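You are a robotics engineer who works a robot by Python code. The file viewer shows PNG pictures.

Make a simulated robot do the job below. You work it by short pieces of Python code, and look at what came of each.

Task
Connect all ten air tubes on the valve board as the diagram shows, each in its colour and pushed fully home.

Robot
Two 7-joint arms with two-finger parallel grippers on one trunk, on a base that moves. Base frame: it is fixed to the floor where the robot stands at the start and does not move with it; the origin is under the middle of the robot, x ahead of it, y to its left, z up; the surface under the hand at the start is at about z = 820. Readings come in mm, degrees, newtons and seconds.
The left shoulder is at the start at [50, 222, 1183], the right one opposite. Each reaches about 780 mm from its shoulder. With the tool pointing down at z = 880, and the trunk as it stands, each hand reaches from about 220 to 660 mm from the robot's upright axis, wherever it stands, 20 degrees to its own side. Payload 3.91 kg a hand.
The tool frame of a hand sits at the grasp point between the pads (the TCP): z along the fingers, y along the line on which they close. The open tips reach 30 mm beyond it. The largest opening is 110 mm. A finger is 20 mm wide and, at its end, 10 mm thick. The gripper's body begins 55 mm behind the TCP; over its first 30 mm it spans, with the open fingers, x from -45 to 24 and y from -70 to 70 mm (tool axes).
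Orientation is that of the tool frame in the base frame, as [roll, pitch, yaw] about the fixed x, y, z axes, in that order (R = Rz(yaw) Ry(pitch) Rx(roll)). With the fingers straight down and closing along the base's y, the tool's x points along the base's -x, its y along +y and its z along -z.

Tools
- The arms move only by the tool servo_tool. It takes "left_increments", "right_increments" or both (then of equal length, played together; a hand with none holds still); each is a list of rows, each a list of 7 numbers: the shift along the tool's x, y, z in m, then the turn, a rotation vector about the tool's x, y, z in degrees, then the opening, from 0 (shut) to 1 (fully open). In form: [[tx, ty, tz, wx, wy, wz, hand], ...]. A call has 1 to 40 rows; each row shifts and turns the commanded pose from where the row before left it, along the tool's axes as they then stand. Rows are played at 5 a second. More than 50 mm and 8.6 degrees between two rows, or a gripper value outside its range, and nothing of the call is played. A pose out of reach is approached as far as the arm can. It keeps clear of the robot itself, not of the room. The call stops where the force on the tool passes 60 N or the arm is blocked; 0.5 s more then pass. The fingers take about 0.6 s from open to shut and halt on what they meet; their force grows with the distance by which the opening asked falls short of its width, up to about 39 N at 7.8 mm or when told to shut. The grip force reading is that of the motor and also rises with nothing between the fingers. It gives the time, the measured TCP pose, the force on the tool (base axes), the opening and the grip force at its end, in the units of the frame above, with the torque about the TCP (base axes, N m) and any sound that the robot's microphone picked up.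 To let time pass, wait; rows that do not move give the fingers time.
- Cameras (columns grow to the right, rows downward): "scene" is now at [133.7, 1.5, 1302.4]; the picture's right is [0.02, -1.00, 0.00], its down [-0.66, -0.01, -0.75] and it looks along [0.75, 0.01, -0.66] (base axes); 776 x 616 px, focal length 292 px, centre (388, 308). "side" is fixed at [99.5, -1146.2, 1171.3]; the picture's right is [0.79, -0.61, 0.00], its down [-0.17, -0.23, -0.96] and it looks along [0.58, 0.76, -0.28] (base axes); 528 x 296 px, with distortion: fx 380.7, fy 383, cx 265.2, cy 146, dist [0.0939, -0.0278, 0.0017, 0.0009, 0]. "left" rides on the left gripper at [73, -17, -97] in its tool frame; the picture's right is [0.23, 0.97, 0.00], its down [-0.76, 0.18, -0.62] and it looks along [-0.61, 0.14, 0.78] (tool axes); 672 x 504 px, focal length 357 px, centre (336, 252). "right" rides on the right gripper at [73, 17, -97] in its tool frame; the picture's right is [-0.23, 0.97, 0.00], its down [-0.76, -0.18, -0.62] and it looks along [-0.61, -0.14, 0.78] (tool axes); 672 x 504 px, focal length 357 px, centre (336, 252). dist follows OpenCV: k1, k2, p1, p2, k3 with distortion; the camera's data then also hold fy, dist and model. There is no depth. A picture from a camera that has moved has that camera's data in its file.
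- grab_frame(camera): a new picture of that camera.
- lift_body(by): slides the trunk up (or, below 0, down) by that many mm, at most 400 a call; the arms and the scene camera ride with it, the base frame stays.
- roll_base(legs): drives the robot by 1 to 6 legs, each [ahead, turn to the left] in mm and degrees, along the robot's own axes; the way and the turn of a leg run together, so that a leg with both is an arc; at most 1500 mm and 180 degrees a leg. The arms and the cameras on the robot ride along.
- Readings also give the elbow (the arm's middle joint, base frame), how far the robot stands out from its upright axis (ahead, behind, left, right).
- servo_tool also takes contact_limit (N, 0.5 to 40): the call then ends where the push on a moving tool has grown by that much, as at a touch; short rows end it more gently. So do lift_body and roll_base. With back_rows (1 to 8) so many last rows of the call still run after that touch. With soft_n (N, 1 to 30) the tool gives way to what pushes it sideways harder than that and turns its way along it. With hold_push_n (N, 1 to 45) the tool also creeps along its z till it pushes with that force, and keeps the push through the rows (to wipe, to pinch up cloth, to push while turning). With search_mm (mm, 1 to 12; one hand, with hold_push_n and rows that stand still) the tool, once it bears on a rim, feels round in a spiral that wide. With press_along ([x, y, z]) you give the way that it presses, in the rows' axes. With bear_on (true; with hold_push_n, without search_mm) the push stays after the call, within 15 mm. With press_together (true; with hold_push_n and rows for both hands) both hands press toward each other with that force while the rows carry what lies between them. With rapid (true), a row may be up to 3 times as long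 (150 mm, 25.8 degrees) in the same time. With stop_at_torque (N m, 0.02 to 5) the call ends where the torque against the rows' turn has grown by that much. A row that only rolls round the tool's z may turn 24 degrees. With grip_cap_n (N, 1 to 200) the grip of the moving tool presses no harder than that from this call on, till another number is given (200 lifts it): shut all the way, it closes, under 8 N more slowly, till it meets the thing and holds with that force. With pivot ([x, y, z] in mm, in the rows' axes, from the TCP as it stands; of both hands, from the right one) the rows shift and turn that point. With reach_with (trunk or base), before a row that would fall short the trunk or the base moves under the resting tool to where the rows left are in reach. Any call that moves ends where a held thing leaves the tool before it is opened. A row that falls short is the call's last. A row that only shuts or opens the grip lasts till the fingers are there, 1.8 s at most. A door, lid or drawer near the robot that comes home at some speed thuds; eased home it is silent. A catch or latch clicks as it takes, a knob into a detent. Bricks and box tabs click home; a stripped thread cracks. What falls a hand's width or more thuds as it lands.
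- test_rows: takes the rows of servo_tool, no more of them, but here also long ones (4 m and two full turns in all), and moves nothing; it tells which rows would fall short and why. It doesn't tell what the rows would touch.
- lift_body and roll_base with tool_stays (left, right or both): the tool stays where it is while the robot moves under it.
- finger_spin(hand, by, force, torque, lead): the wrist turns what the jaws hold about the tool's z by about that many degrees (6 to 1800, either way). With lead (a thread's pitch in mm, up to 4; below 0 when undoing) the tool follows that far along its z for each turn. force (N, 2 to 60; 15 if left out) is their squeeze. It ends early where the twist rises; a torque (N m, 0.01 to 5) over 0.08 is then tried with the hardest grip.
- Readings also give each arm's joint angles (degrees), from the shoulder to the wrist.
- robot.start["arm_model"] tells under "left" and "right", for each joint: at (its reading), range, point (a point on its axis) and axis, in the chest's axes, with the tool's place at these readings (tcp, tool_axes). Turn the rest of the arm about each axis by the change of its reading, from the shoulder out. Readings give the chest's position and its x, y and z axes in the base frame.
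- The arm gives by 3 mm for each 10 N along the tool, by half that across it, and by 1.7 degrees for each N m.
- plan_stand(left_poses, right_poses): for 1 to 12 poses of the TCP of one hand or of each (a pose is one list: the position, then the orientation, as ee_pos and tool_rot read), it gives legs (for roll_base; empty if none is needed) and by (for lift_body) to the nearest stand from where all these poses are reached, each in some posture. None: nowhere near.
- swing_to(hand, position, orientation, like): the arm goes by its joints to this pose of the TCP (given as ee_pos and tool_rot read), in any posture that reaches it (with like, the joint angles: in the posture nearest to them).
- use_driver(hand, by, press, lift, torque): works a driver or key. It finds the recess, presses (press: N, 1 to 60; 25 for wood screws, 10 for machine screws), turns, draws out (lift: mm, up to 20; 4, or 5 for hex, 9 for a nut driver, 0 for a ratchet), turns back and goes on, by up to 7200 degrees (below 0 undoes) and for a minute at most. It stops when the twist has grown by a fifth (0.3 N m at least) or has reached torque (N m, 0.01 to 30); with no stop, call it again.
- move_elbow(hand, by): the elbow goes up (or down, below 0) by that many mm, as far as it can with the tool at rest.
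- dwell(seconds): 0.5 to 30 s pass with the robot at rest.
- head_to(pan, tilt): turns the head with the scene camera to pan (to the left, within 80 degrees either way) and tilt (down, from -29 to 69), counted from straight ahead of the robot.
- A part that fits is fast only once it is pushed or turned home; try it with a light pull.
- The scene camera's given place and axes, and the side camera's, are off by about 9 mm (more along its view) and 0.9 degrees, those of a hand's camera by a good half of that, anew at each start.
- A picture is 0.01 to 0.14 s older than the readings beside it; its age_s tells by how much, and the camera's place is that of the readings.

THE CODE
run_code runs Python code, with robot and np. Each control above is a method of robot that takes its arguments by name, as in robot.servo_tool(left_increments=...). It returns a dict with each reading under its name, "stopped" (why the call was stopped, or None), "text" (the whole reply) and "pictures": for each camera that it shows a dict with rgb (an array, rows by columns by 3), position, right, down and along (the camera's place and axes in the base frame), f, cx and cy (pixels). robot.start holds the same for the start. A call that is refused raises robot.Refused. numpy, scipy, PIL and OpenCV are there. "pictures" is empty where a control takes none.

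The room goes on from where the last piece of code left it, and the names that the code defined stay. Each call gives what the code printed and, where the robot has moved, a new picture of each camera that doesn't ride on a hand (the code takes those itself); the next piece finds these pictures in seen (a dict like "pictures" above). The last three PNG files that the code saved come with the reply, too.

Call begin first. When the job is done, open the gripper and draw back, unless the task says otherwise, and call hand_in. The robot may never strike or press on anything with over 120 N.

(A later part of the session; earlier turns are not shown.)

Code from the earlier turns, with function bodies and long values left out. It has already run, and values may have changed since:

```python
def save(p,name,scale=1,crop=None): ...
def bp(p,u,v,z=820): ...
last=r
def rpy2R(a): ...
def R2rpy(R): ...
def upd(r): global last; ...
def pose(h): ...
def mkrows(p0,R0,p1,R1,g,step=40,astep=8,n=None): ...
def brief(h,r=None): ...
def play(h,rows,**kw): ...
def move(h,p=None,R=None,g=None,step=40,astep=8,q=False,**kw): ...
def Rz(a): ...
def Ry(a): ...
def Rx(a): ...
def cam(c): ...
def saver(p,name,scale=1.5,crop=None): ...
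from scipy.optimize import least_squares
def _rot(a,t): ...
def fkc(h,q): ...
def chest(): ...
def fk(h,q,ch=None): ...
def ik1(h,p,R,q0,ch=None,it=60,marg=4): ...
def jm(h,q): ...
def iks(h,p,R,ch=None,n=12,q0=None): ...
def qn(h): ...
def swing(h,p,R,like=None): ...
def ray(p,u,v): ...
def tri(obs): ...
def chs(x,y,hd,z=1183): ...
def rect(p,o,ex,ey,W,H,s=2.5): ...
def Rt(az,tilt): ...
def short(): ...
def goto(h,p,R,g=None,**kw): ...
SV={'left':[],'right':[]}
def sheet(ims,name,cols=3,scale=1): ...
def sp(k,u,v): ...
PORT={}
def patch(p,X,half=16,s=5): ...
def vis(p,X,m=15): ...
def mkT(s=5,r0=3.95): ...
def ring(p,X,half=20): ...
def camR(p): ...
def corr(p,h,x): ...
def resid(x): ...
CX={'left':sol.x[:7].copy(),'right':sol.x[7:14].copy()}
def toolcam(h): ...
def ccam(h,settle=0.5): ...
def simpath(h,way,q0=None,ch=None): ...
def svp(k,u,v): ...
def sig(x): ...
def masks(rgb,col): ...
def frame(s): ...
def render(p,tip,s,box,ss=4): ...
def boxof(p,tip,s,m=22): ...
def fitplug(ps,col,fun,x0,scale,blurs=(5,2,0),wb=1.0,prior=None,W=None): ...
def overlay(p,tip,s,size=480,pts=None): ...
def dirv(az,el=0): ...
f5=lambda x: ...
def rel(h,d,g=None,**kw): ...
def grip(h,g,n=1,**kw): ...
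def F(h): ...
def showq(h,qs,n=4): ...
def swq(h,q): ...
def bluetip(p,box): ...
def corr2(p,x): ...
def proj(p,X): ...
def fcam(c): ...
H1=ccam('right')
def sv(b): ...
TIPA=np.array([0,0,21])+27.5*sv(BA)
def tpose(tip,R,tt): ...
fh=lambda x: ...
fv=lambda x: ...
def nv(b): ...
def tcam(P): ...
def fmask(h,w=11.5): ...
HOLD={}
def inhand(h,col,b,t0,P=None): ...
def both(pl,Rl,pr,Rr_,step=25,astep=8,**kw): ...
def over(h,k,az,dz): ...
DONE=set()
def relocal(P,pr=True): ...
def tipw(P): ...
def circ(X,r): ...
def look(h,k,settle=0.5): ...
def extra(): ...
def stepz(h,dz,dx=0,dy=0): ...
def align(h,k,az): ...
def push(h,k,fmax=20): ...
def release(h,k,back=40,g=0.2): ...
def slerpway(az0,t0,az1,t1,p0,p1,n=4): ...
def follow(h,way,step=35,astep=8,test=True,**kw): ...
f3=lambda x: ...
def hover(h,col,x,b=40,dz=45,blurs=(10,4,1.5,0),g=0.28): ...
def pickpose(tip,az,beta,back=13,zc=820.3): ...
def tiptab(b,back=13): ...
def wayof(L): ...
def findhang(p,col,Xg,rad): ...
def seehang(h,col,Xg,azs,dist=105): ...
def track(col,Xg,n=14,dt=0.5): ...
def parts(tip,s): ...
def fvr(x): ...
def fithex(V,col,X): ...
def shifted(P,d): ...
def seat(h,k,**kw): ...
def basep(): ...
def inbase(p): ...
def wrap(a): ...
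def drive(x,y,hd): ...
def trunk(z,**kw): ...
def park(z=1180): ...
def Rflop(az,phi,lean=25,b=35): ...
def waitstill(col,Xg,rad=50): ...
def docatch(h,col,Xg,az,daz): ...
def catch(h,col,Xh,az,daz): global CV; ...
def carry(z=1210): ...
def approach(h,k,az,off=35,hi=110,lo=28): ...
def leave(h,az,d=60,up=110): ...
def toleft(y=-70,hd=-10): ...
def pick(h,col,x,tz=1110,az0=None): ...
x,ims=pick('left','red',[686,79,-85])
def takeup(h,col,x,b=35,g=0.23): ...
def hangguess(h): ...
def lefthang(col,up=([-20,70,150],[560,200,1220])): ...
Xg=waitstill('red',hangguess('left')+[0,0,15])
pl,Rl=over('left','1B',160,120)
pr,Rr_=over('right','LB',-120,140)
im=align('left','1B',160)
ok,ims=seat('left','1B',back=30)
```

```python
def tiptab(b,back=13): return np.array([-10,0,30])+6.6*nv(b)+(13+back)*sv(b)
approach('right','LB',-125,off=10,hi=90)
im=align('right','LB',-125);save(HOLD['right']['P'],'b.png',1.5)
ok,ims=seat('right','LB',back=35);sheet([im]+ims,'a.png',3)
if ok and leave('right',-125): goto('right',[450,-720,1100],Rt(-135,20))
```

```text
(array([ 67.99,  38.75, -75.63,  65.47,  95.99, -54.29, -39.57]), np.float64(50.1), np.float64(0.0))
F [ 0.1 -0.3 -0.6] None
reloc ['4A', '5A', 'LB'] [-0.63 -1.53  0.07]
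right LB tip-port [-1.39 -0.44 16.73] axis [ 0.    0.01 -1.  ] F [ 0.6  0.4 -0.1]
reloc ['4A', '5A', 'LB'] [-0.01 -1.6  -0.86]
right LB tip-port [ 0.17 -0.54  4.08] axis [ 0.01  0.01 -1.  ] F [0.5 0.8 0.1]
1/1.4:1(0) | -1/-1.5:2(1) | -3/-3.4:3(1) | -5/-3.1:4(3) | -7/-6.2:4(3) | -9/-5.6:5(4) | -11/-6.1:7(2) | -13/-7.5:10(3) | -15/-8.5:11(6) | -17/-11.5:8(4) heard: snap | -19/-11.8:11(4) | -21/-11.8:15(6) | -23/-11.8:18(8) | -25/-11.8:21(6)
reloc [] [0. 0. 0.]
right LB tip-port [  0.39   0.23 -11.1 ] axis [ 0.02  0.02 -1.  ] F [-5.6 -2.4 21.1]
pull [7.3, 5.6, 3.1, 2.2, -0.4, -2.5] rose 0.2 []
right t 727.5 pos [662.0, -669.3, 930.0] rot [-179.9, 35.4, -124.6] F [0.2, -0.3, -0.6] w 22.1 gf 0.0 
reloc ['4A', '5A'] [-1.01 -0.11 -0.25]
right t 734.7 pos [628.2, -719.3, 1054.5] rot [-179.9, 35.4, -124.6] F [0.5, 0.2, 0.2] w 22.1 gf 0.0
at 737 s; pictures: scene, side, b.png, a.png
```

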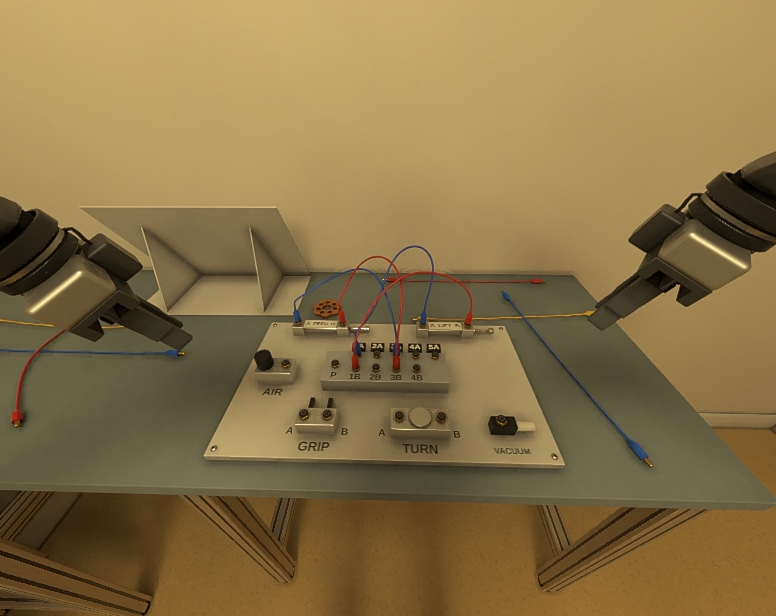

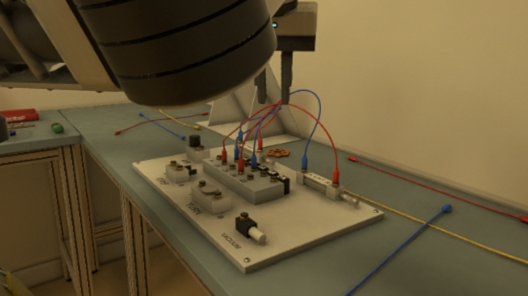

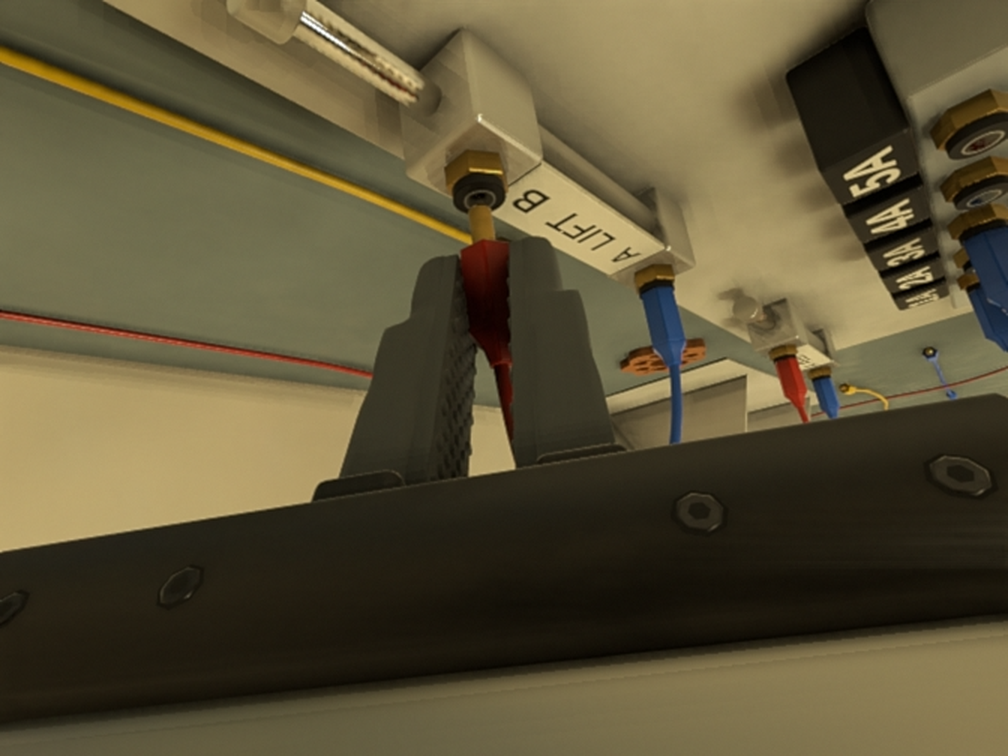

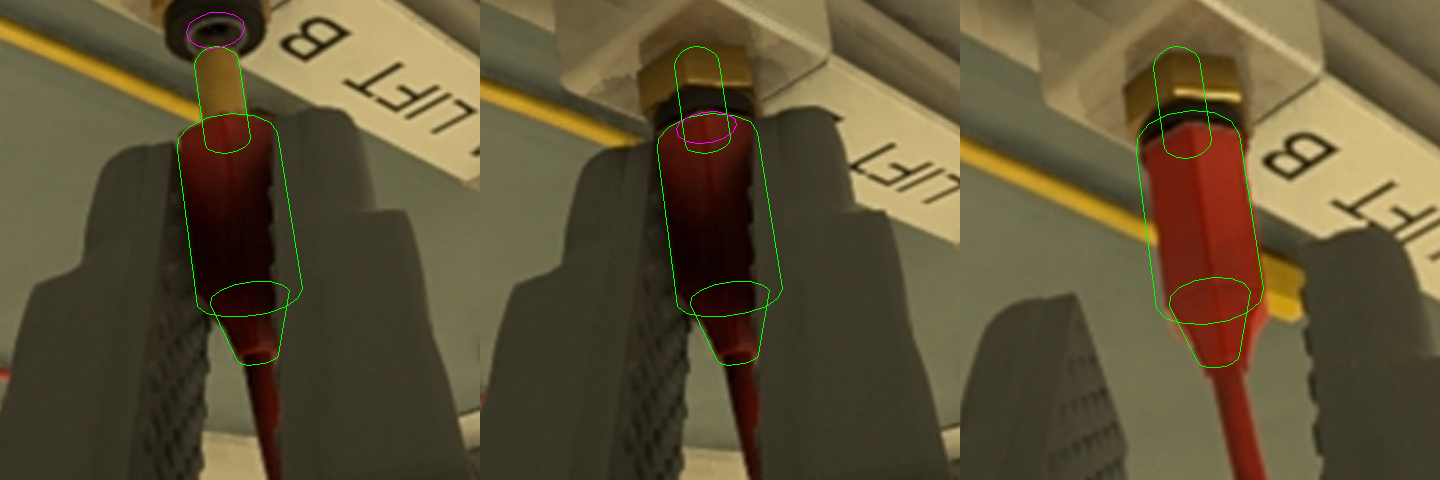

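```python
PORT['LB'][2]=869.8
toleft(-70,-20);upd(robot.head_to(pan=30,tilt=40));trunk(1100);Sc=fcam('scene');save(Sc,'a.png',2)
```

```text
base [ 96.9 -69.2 -19.9] None
at 755 s; pictures: scene, side, a.png
```

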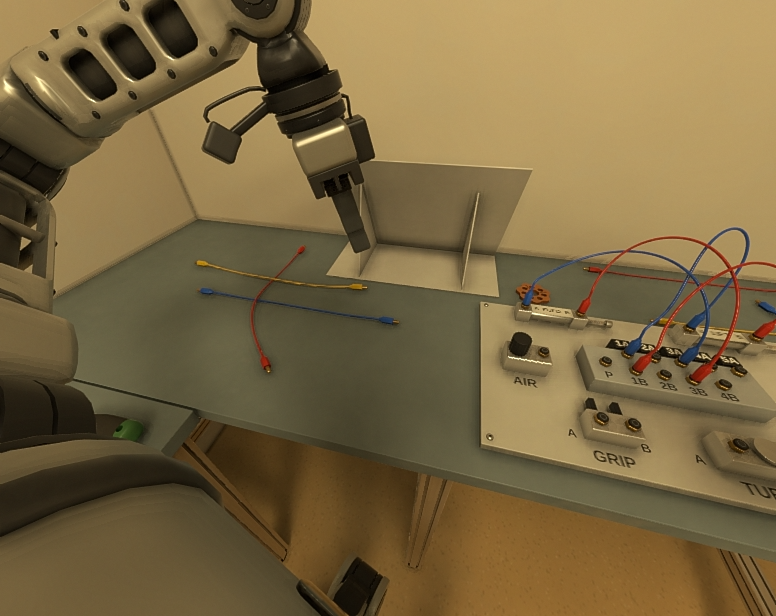

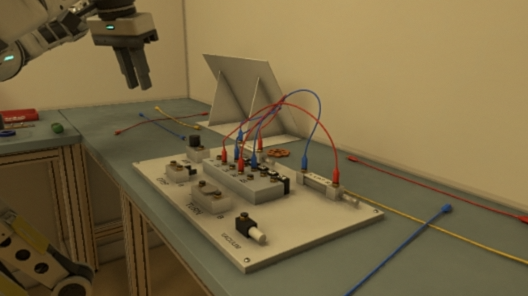

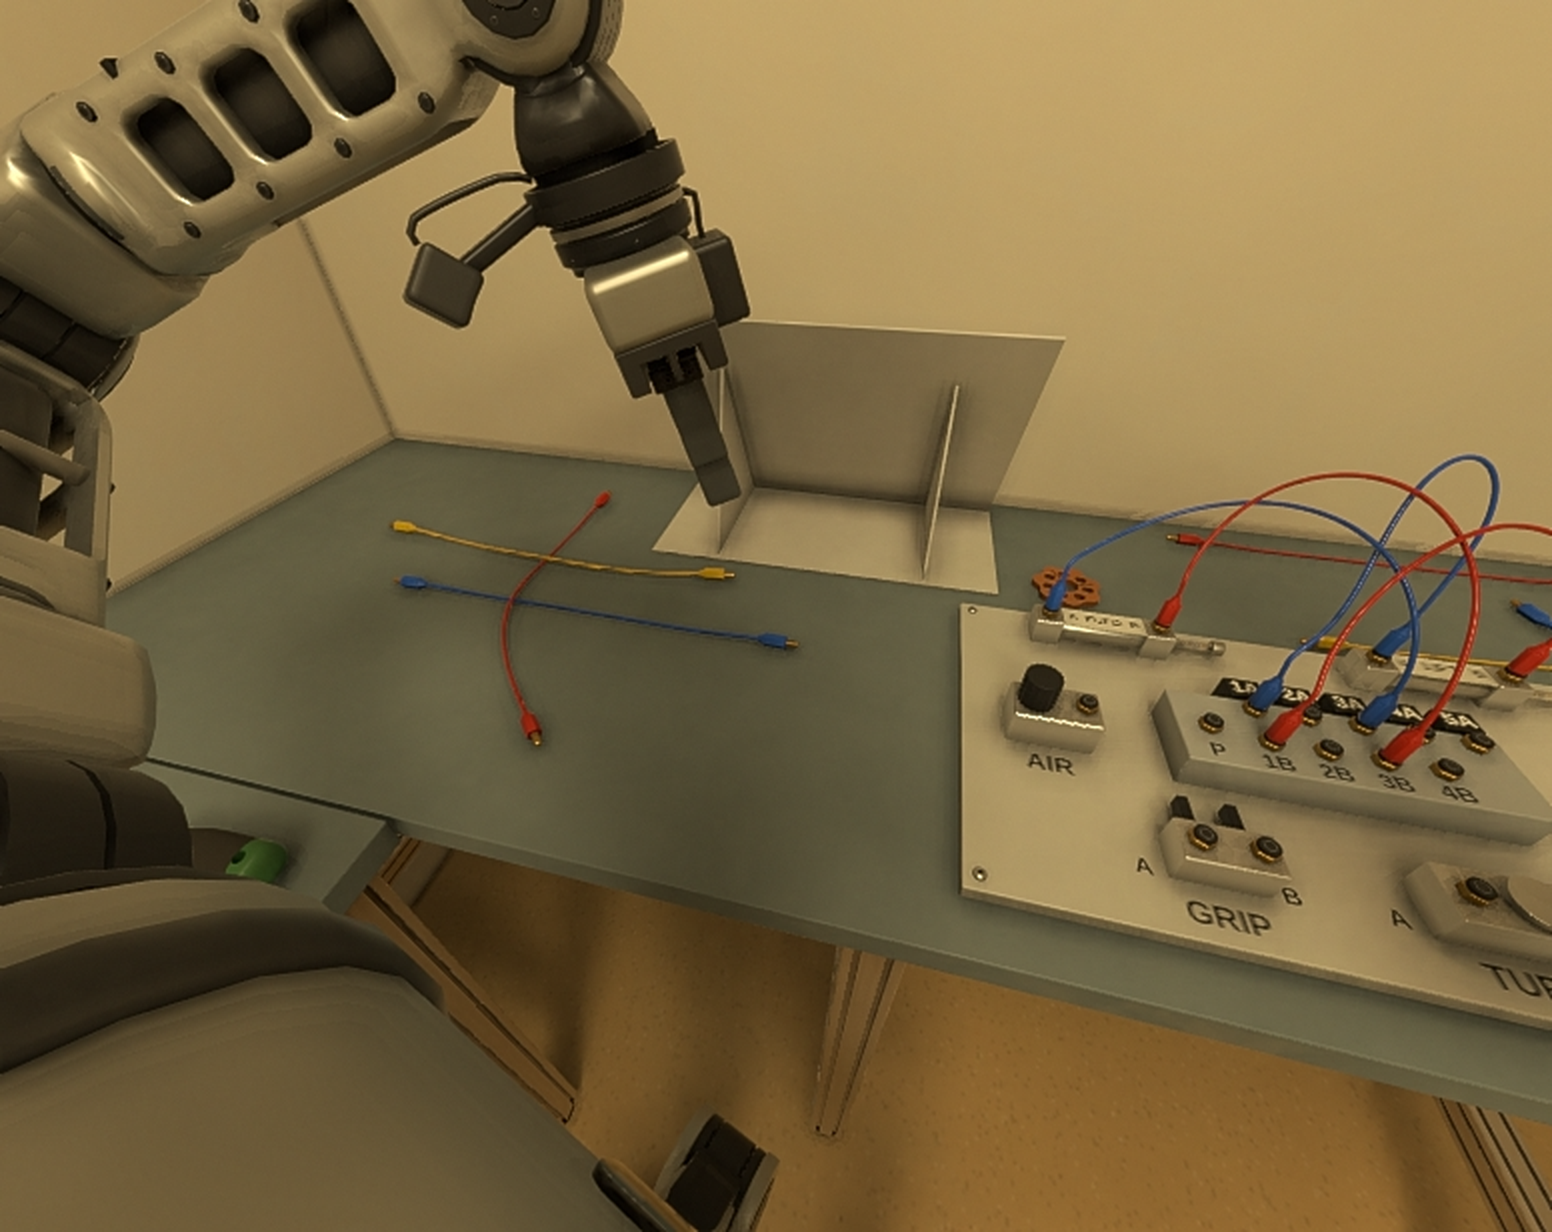

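```python
for n,(u,v) in dict(ytip=(735,576),yrear=(698,572),foot=(719,553),baseFL=(654,549),baseFR=(998,592)).items(): print(n,bp(Sc,u/2,v/2,824))
print('support top',tri([(Sc,723/2,372/2),(corr2(seen['side'],CX['side']),220,71)]),'panel top',tri([(Sc,1064/2,338/2),(corr2(seen['side'],CX['side']),268,61)]))
for dz in(0,45,110):
    p,R=pickpose([750,68,0],-80,35);p=p+[0,0,dz]
    for c in([24,70,-55],[24,-70,-55],[-45,70,-55],[-45,-70,-55],[24,70,-120],[24,-70,-120],[78,-15,-97],[0,0,-190]): print(dz,c,p+R@c)
```

```text
ytip [751.51  69.79 824.  ]
yrear [751.23 115.12 824.  ]
foot [795.12 100.87 824.  ]
baseFL [788.71 183.58 824.  ]
baseFR [ 776.88 -233.16  824.  ]
support top (array([ 856.63,   99.31, 1026.67]), [3.1, 3.1]) panel top (array([ 821.61, -234.4 , 1084.91]), [1.2, 1.2])
0 [24, 70, -55] [667.84 130.81 896.91]
0 [24, -70, -55] [805.72 155.13 896.91]
0 [-45, 70, -55] [660.97 169.79 840.38]
0 [-45, -70, -55] [798.84 194.1  840.38]
0 [24, 70, -120] [658.6  183.25 934.19]
0 [24, -70, -120] [796.47 207.56 934.19]
0 [78, -15, -97] [750.96 148.95 965.23]
0 [0, 0, -190] [715.19 265.43 954.68]
45 [24, 70, -55] [667.84 130.81 941.91]
45 [24, -70, -55] [805.72 155.13 941.91]
45 [-45, 70, -55] [660.97 169.79 885.38]
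45 [-45, -70, -55] [798.84 194.1  885.38]
45 [24, 70, -120] [658.6  183.25 979.19]
45 [24, -70, -120] [796.47 207.56 979.19]
45 [78, -15, -97] [ 750.96  148.95 1010.23]
45 [0, 0, -190] [715.19 265.43 999.68]
110 [24, 70, -55] [ 667.84  130.81 1006.91]
110 [24, -70, -55] [ 805.72  155.13 1006.91]
110 [-45, 70, -55] [660.97 169.79 950.38]
110 [-45, -70, -55] [798.84 194.1  950.38]
110 [24, 70, -120] [ 658.6   183.25 1044.19]
110 [24, -70, -120] [ 796.47  207.56 1044.19]
110 [78, -15, -97] [ 750.96  148.95 1075.23]
110 [0, 0, -190] [ 715.19  265.43 1064.68]
at 755 s; pictures: none, as the robot has not moved
```

```python
x=np.array([751,68,-88.]);p,R=pickpose([x[0],x[1],0],x[2],35);p0,R0=pose('left')
way=slerpway(115,15,272,-55,p0,p+[-110,0,80],4)+[(p+[-60,0,45],R)];print(simpath('left',way+[(p,R)]))
if follow('left',way):
    goto('left',p+[0,0,45],R,g=0.25,step=10,contact_limit=4);brief('left')
    x,P=hover('left','yellow',x,35,g=0.25);sheet([overlay(P,*f3(x)),P['rgb'][12:492,96:576]],'a.png',2);print(qn('left'))
```

```text
(array([ 64.86,  53.69, -73.31,  41.  , 140.07, -75.87,  83.19]), np.float64(11.8), np.float64(0.0))
left t 763.4 pos [749.7, 113.8, 891.5] rot [-180.0, -55.1, -88.1] F [0.0, 0.2, -0.6] w 27.6 gf 0.1 
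plug [754.34  73.23 -84.72] 0.52
[ 79.2  58.8 -92.5  48.8 150.  -73.   86.5]
at 764 s; pictures: scene, side, a.png
```

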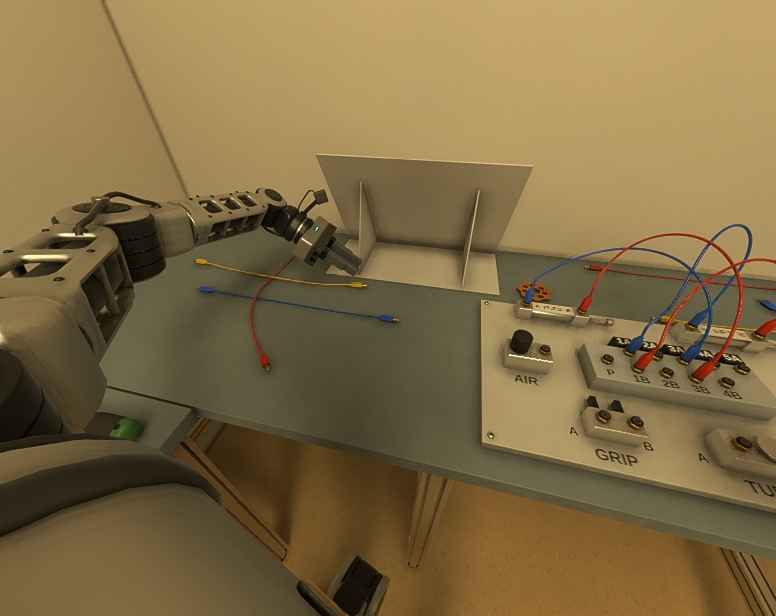

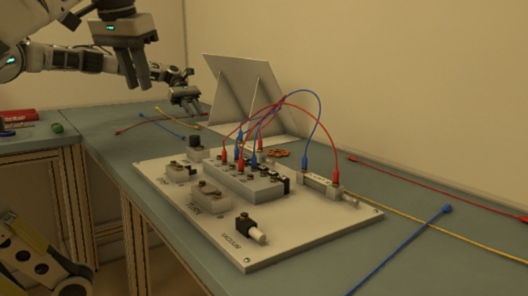

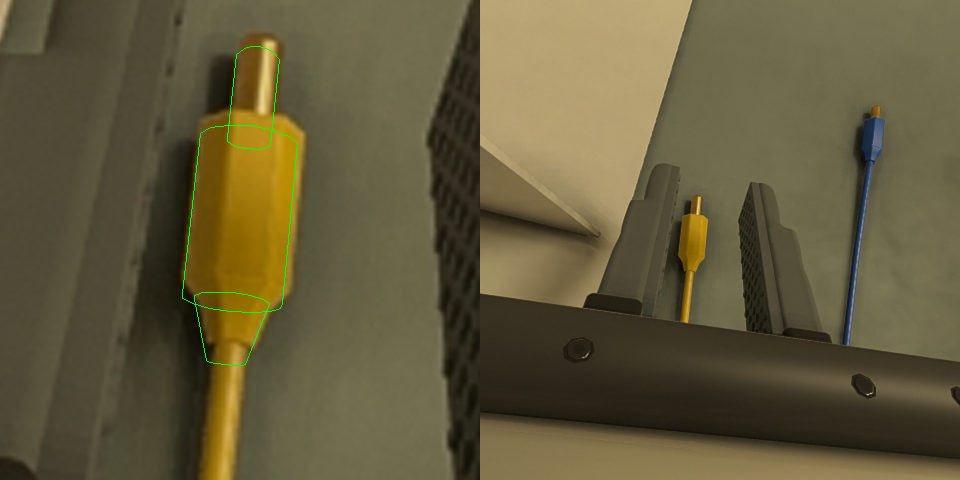

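```python
def masks(rgb,col):
    a=rgb.astype(np.float32);r,g,b=a[...,0]+3,a[...,1]+3,a[...,2]+3
    hue=sig((g/r-0.47)*30)*sig((0.92-g/r)*30);brass=sig((0.47-b/r)*25)*hue
    if col=='blue': body=sig((b/r-1.15)*8)
    elif col=='red': body=sig((0.50-g/r)*20)
    else: body=sig((0.27-b/r)*22)*hue
    return body,brass
_fp=fitplug
def fitplug(ps,col,*a,**k): return _fp(ps,'yel' if col=='yellow' else col,*a,**k)
x,sc=fitplug([P],'yellow',f3,x,[2,2,3],blurs=(2,0));print(x,sc);im0=overlay(P,*f3(x))
im=takeup('left','yellow',x);sheet([im0,im],'a.png',2)
rel('left',[-100,10,50],step=12);brief('left')
print(lefthang('yellow',up=([-20,50,100],[570,200,1200])));print(hangguess('left'),proj(fcam('scene'),hangguess('left')))
```

```text
[754.03  71.84 -85.35] 0.46
plug [755.44  71.63 -85.3 ] 0.46
touch True [751.56  96.16 819.57]
left t 769.4 pos [750.0, 114.8, 844.9] rot [-179.9, -55.1, -85.9] F [0.0, 0.2, -0.2] w 12.4 gf 38.6 
left inhand [ 0.22 -1.15] 0.17 tip [10.45 -1.15 47.7 ]
left t 772.9 pos [650.1, 125.8, 920.5] rot [-179.9, -55.1, -85.9] F [-0.4, -0.3, -0.6] w 12.4 gf 38.6 
(array([ 137.28,   42.31,  -87.14,   90.8 ,  126.63, -111.83,   17.51]), np.float64(1.0), np.float64(0.0))
True
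[532.62 -81.4  966.21] [294.64 436.67]
at 796 s; pictures: scene, side, a.png
```

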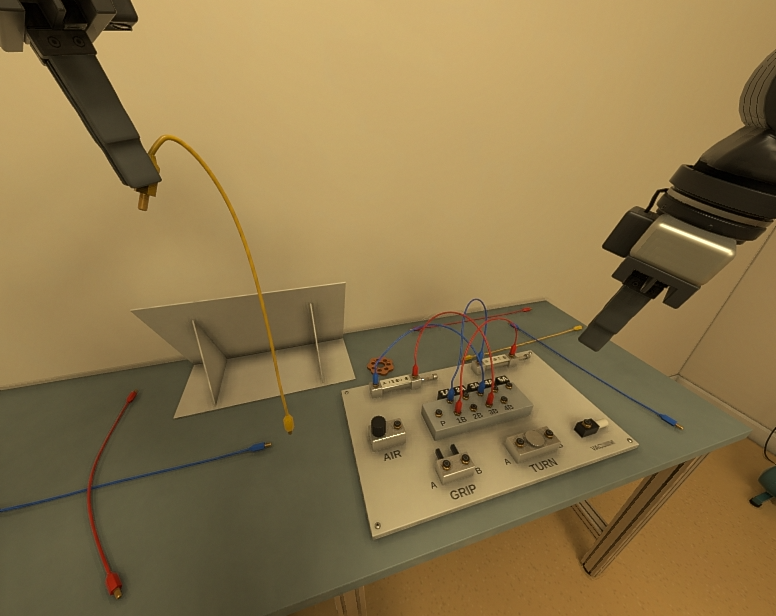

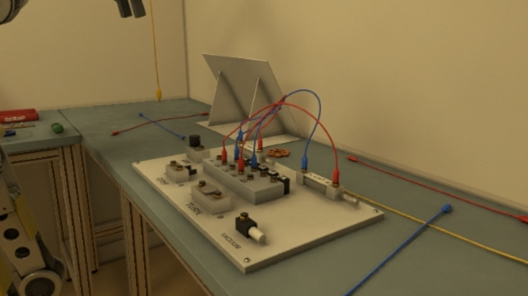

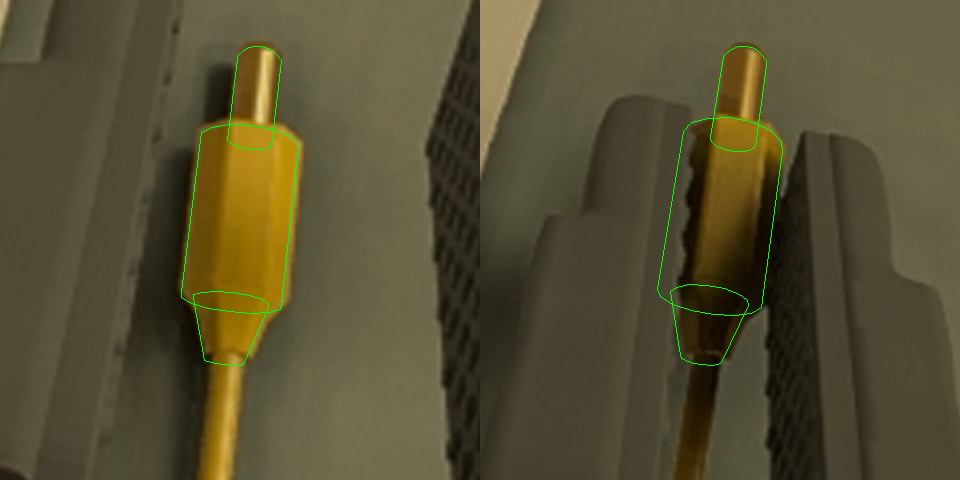

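```python
Xg=waitstill('yellow',hangguess('left')+[10,10,10])
print(simpath('right',[(tpose(Xg,Rt(-150,25),[14,0,95]),Rt(-150,25)),(tpose(Xg,Rt(-105,35),TIPA),Rt(-105,35))]))
ims=docatch('right','yellow',Xg,-105,-45)
if last['right_grip_force']>30 and last['right_gripper_width']>9:
    both([510,0,1280],Rt(118,30),[500,-150,1130],Rt(-115,35));carry();ims.append(inhand('left','yellow',35,tiptab(35)))
sheet(ims,'a.png',3)
```

```text
still after 2 [541.33 -76.3  968.23] [0.5, 0.5] px 288 422 158 94
(array([ 78.81,   9.3 , -86.64,  85.58,  91.66, -57.81, -22.7 ]), np.float64(20.0), np.float64(0.0))
rough [540.65 -83.68 970.4 ] [0.3, 0.3] guess [541.33 -76.3  968.23]
hang [540.62 -83.25 966.34] 0.4
corner az -98.00525600512388 -> -98.00525600512388 0.42
in fingers [13.79 -0.67 47.37] beta 33.4 side 0.4 0.43
right t 813.9 pos [540.4, -92.8, 1008.5] rot [179.6, 34.9, -97.9] F [-0.4, 0.0, -0.2] w 11.4 gf 39.1 
right inhand [1.03 0.83] 0.2 tip [15.7   0.83 44.83]
left inhand [ 0.29 -1.06] 0.19 tip [10.48 -1.06 47.75]
at 818 s; pictures: scene, side, a.png
```

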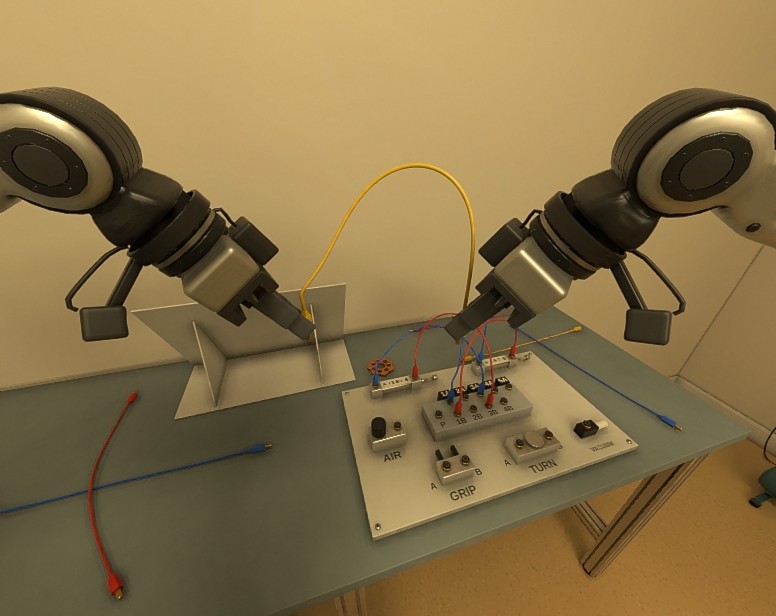

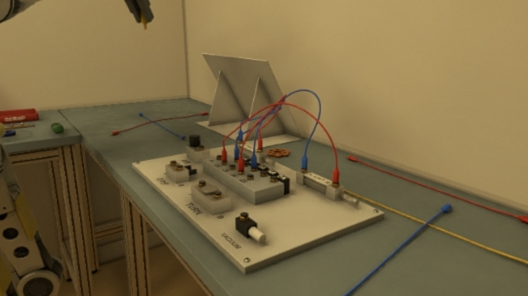

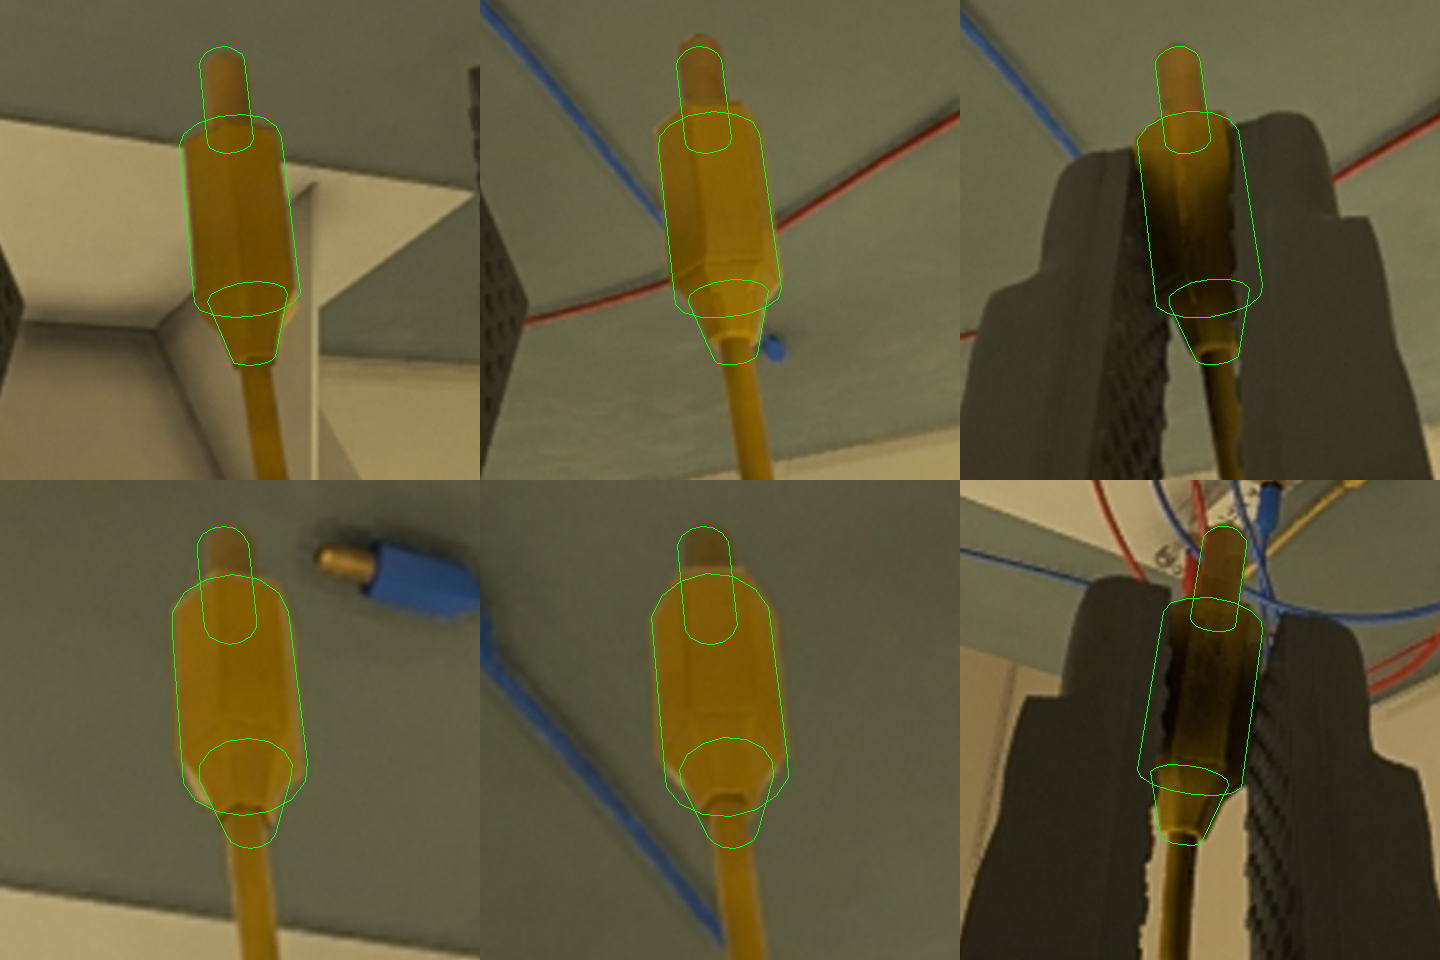

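```python
cl=lambda h,i:corr(SV[h][i],h,CX[h])
K,e=tri([(cl('left',3),*sp(3,345,459)),(cl('left',5),*sp(5,1565,553)),(cl('right',7),*sp(7,822,1016)),(cl('left',0),*sp(0,343,140))]);print(K,e,K-PORT['AIR'])
sheet([patch(cl('left',i),K,40,5) for i in(0,3,5)],'a.png',3)
for ch in(chs(70,-436,-2.5,1160),chs(70,-470,10,1160),chs(60,-520,10,1160)):
    print([simpath('left',[over('left','AIR',205,100),over('left','AIR',205,-28)],q0=np.array([110,50,-95,115,90,-70,40]),ch=ch),simpath('right',[over('right','P',-175,100),over('right','P',-175,-28)],q0=np.array([110,50,-95,115,90,-70,40]),ch=ch)])
```

```text
[ 570.81 -228.6   886.98] [1.8, 2.8, 1.5, 0.8] [ 1.34 40.83 10.68]
[(array([  85.83,   38.46, -107.2 ,  112.65,   44.93,  -83.88,  110.85]), np.float64(24.0), np.float64(0.0)), (array([  84.55,   -1.1 , -104.63,   84.55,   51.1 ,  -71.77,   89.6 ]), np.float64(21.9), np.float64(0.0))]
[(array([  85.47,   27.55, -105.73,  102.78,   45.95,  -77.73,  101.15]), np.float64(28.5), np.float64(0.0)), (array([  86.34,    7.76, -106.32,   90.82,   51.37,  -75.64,   98.72]), np.float64(29.7), np.float64(0.0))]
[(array([  83.84,   35.09, -103.32,  102.09,   44.88,  -73.95,   93.93]), np.float64(29.1), np.float64(0.0)), (array([  84.87,   -1.75, -104.83,   77.37,   53.42,  -74.48,   94.57]), np.float64(21.2), np.float64(0.0))]
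at 818 s; pictures: a.png
```

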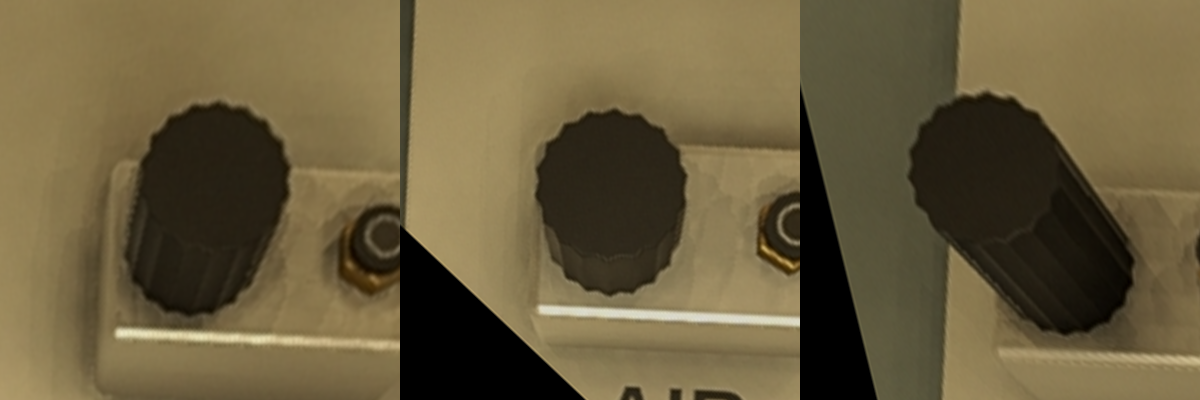

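```python
drive(60,-420,0);trunk(1170);upd(robot.head_to(pan=10,tilt=38))
pl,Rl=over('left','AIR',205,130)
both([500,-250,1120],Rt(160,35),[540,-470,1140],Rt(-115,33))
both(pl+dirv(205)*20,Rl,[560,-480,1130],Rt(-110,33))
approach('left','AIR',205,off=15,hi=90)
im=align('left','AIR',205);save(HOLD['left']['P'],'b.png',1.5)
```

```text
base [  57.6 -420.    -0.3] None
(array([  87.58,   30.66, -110.7 ,  105.66,   46.99,  -80.08,  111.65]), np.float64(30.1), np.float64(0.0))
F [0.5 0.8 0. ] None
reloc ['AIR'] [-0.54  2.8   0.19]
left AIR tip-port [ 0.41  0.46 12.31] axis [-0.01  0.   -1.  ] F [-0.3  0.3 -0.8]
reloc ['P'] [-0.2  -0.07 -0.27]
left AIR tip-port [ 0.98 -1.15  2.86] axis [-0.01  0.   -1.  ] F [-0.1  0.2 -0.4]
reloc ['AIR', 'P'] [-2.38 -0.02 -0.03]
left AIR tip-port [-3.06  0.57  6.44] axis [-0.01  0.   -1.  ] F [-0.5 -0.2  0.3]
reloc ['P'] [-0.22 -0.28 -0.23]
left AIR tip-port [ 1.2  -0.09  3.27] axis [-0.01  0.   -1.  ] F [0.4 0.5 0. ]
at 844 s; pictures: scene, side, b.png
```

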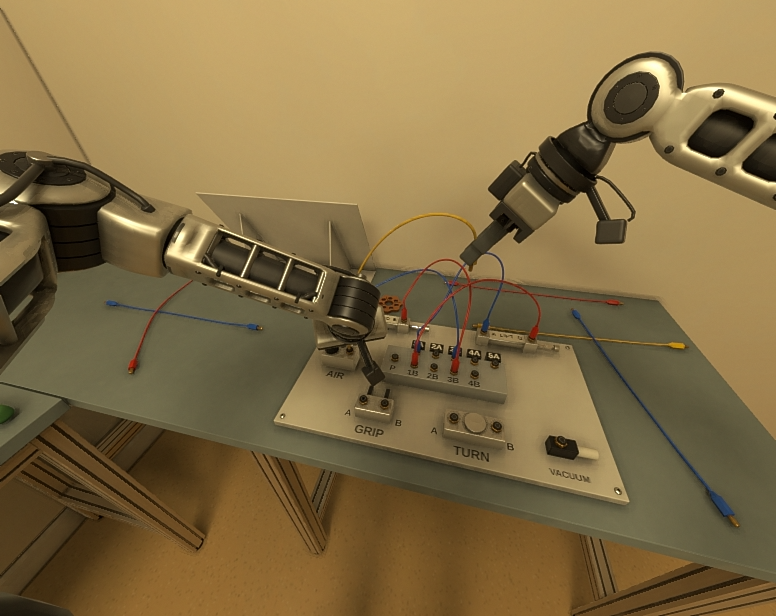

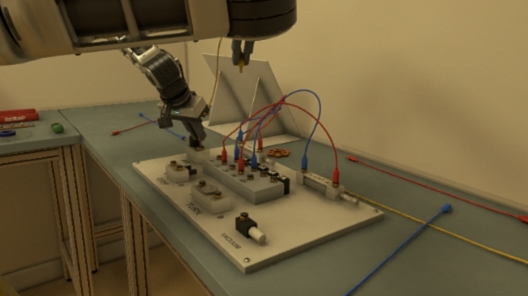

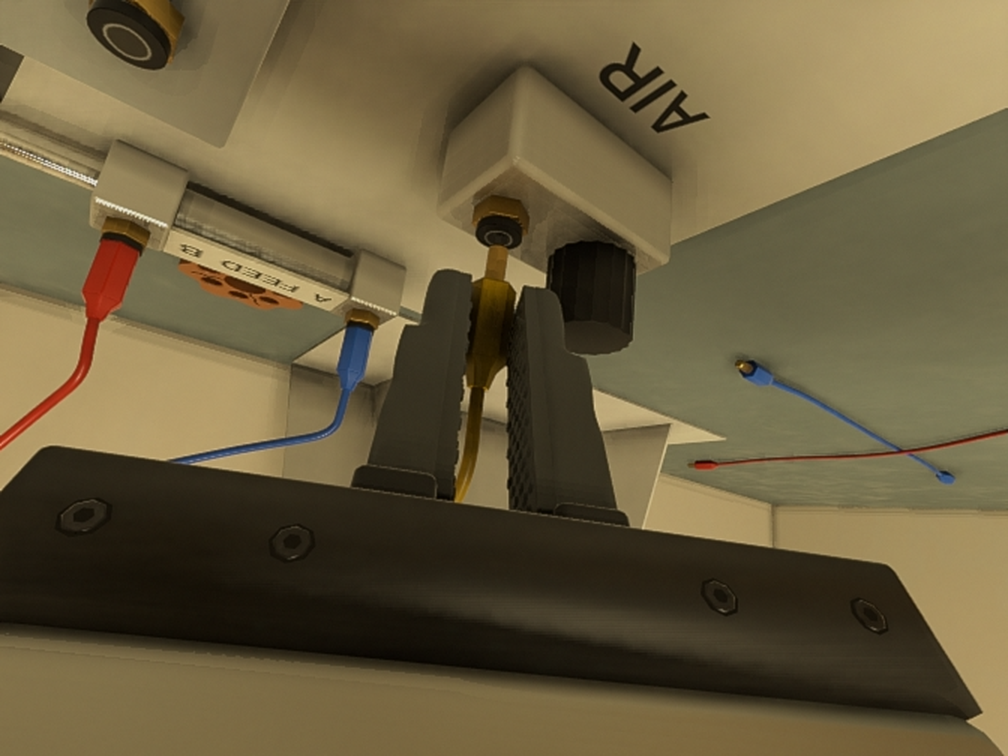

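```python
sav=set(DONE);DONE.clear();DONE.add('AIR');ob=[]
for p in [cl(h,i) for h in SV for i in range(9)]+[A for A in (H1,)if False]:
    if not vis(p,PORT['AIR']):continue
    p['tp']=p['position']*0;q=relocal(p,False);X,c=ring(q,PORT['AIR'],12);d=X-q['position']
    print(X,round(c,2),'el',round(np.degrees(np.arctan2(-d[2],np.hypot(d[0],d[1])))),'az',round(np.degrees(np.arctan2(d[1],d[0]))),round(np.linalg.norm(d)))
    if c>0.55: ob.append((q,*proj(q,X)))
DONE.clear();DONE.update(sav)
Pn=HOLD['left']['P'];X,c=ring(Pn,PORT['AIR'],12);print(X,c)
print(tri(ob),tri(ob+[(Pn,*proj(Pn,X))]*2))
sheet([patch(Pn,PORT['AIR'],16,10),overlay(Pn,tipw(Pn),np.array([0,0,-1.]),320,pts=[circ(PORT['AIR'],4)])],'a.png',2,2)
```

```text
[ 569.42 -269.41  876.3 ] 0.89 el 58 az -32 289
[ 569.31 -269.29  876.3 ] 0.9 el 58 az -33 286
[ 569.63 -269.38  876.3 ] 0.9 el 59 az -33 286
[ 569.3 -269.4  876.3] 0.93 el 70 az -27 242
[ 569.46 -269.35  876.3 ] 0.91 el 50 az 30 262
[ 570.47 -268.05  876.3 ] 0.73 el 28 az 67 309
[ 569.78 -268.3   876.3 ] 0.71 el 29 az 96 325
[ 570.11 -270.11  876.3 ] 0.5609006285667419
(array([ 569.46, -269.28,  876.67]), [0.2, 0.3, 0.1, 0.3, 0.3, 0.6, 0.5]) (array([ 569.63, -269.53,  876.51]), [0.3, 0.5, 0.3, 0.4, 0.3, 0.6, 0.5, 0.8, 0.8])
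at 844 s; pictures: a.png
```

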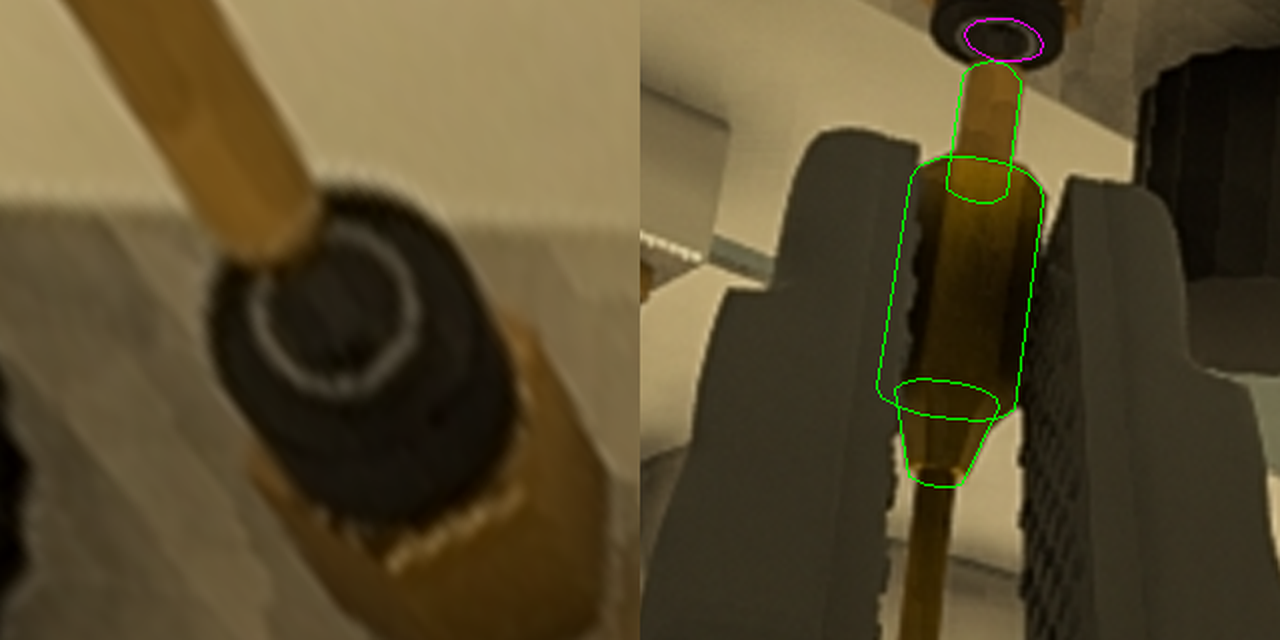

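```python
def relocal(P,pr=True):
    ob=[]
    for k in PORT:
        if k in DONE or not vis(P,PORT[k],12):continue
        d=PORT[k]-P['position']
        if -d[2]/np.linalg.norm(d)<0.33 or np.linalg.norm(d)>330:continue
        X,c=ring(P,PORT[k],10)
        if c>0.6 or (c>0.48 and np.linalg.norm(X-PORT[k])<3): ob.append((k,proj(P,X)))
    def res(x):
        q=dict(P);q['position']=P['position']+x
        return np.r_[np.ravel([proj(q,PORT[k])-uv for k,uv in ob]),x*0.8]
    x=least_squares(res,np.zeros(3),loss='soft_l1',f_scale=1.5).x if ob else np.zeros(3)
    if pr: print('reloc',[k for k,_ in ob],x)
    q=dict(P);q['position']=P['position']+x;q['tp']=P['tp']+x;return q
P,d,im=look('left','AIR');rel('left',[-d[0],-d[1],0]);HOLD['left']['dz']=d[2];HOLD['left']['z0']=last['left_ee_pos'][2]
ok,ims=seat('left','AIR',back=35,g=0.17);sheet([im]+ims,'a.png',3)
if ok and leave('left',205,d=50): goto('left',[450,-130,1100],Rt(140,25))
```

```text
reloc ['AIR', 'P'] [-1.77 -0.16  0.49]
left AIR tip-port [-0.58 -0.06  3.52] axis [-0.01  0.   -1.  ] F [0.3 0.1 0.9]
1/0.4:-1(1) | -1/-0.3:0(1) | -3/-2.3:2(3) | -5/-3.0:3(2) | -7/-4.9:5(1) | -9/-7.1:5(3) | -11/-7.8:6(2) | -13/-7.8:10(1) | -15/-7.6:12(1) | -17/-11.8:9(1) heard: snap | -19/-12.3:12(1) | -21/-12.4:15(1) | -23/-12.5:18(1) | -25/-12.6:23(3)
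reloc ['P'] [ 0.04 -0.34  0.18]
left AIR tip-port [  1.41  -0.51 -13.02] axis [ 0.02  0.01 -1.  ] F [-2.9  1.4 23. ]
pull [3.0, 0.9, -1.6, -2.8] rose 0.6 []
left t 861.2 pos [535.5, -284.9, 939.2] rot [179.5, 34.3, -155.3] F [1.0, 0.7, 0.3] w 18.1 gf 0.0 
reloc ['P'] [-0.59  1.5  -1.08]
left t 868.2 pos [487.6, -305.5, 1063.1] rot [179.4, 34.3, -155.4] F [0.7, 0.8, 0.1] w 18.1 gf 0.1
at 871 s; pictures: scene, side, a.png
```

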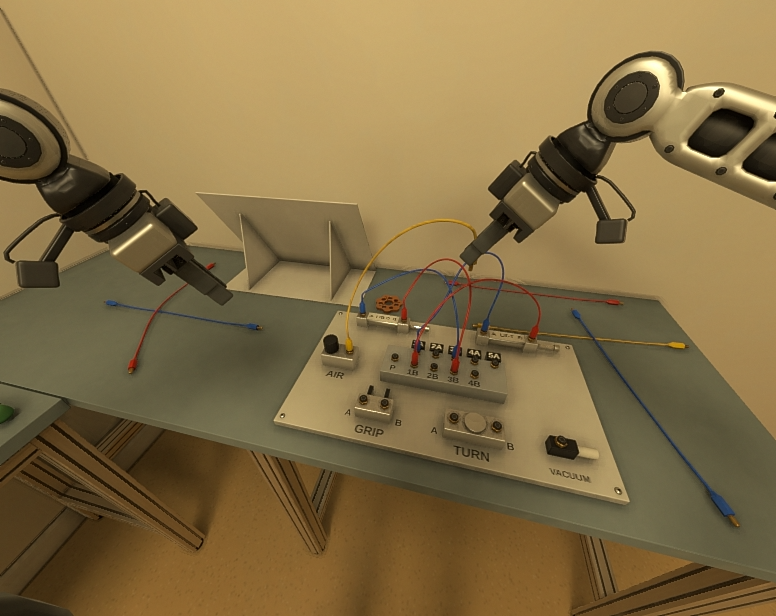

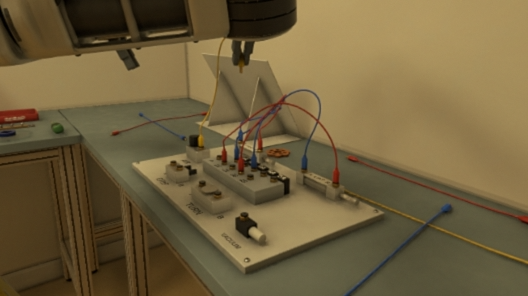

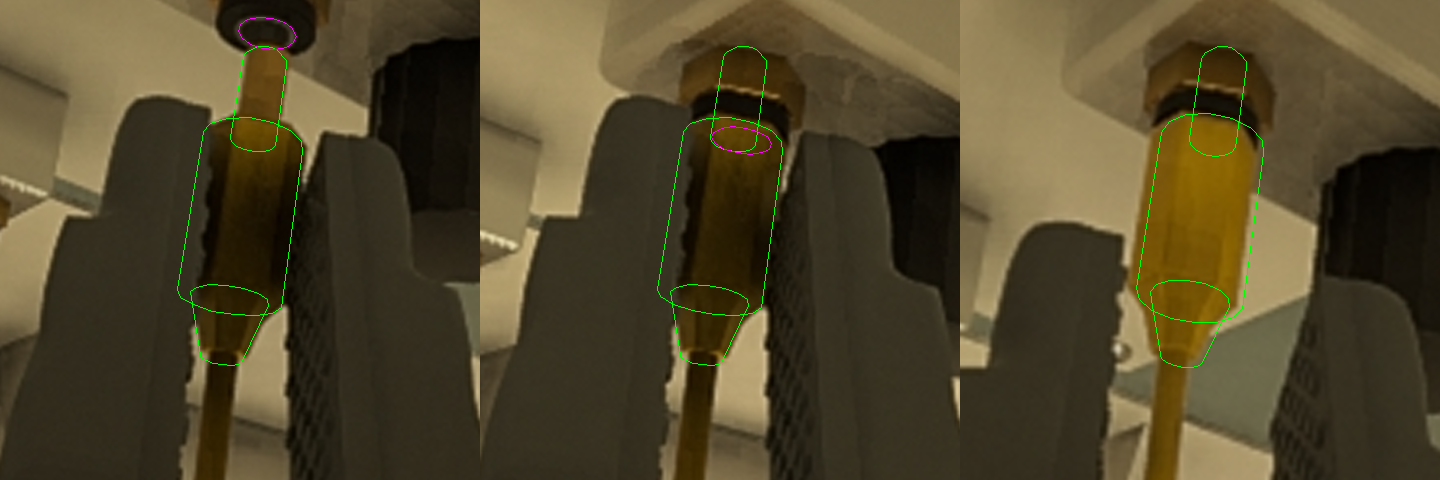

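```python
goto('right',[490,-410,1110],Rt(-150,33),step=20)
approach('right','P',-185,off=45,hi=130)
im=align('right','P',-185);save(HOLD['right']['P'],'b.png',1.5)
ok,ims=seat('right','P',back=30);sheet([im]+ims,'a.png',3)
if ok and leave('right',-185,d=80): goto('right',[420,-660,1100],Rt(-135,20))
upd(robot.dwell(seconds=3))
```

```text
(array([  83.51,   -0.  , -105.15,   82.22,   50.88,  -75.95,   97.53]), np.float64(23.0), np.float64(0.0))
F [ 0.  -1.1  1. ] None
reloc ['P', '2A', '2B'] [-0.32 -0.59  0.29]
right P tip-port [-1.18  0.19 15.03] axis [-0.01  0.   -1.  ] F [-0.3 -0.1 -0.7]
reloc ['2A', '2B'] [-0.29 -0.51  0.07]
right P tip-port [-0.4  -0.89  4.45] axis [-0.01  0.   -1.  ] F [-0.3  0.1 -0.1]
reloc ['2A', '2B'] [-0.41 -0.88  0.44]
right P tip-port [-0.31  0.04  3.22] axis [-0.01  0.   -1.  ] F [0.  0.6 0.8]
ON RIM?
0/0.9:-0(1) | -2/0.2:2(1) | -4/0.1:6(1) | -6/-0.1:10(2)
reloc ['2A', '2B'] [-0.33 -0.06 -0.46]
right P tip-port [1.11 0.18 0.03] axis [ 0.  0. -1.] F [-0.7 -1.9 10.2]
NOT SEATED
at 890 s; pictures: scene, side, b.png, a.png
```

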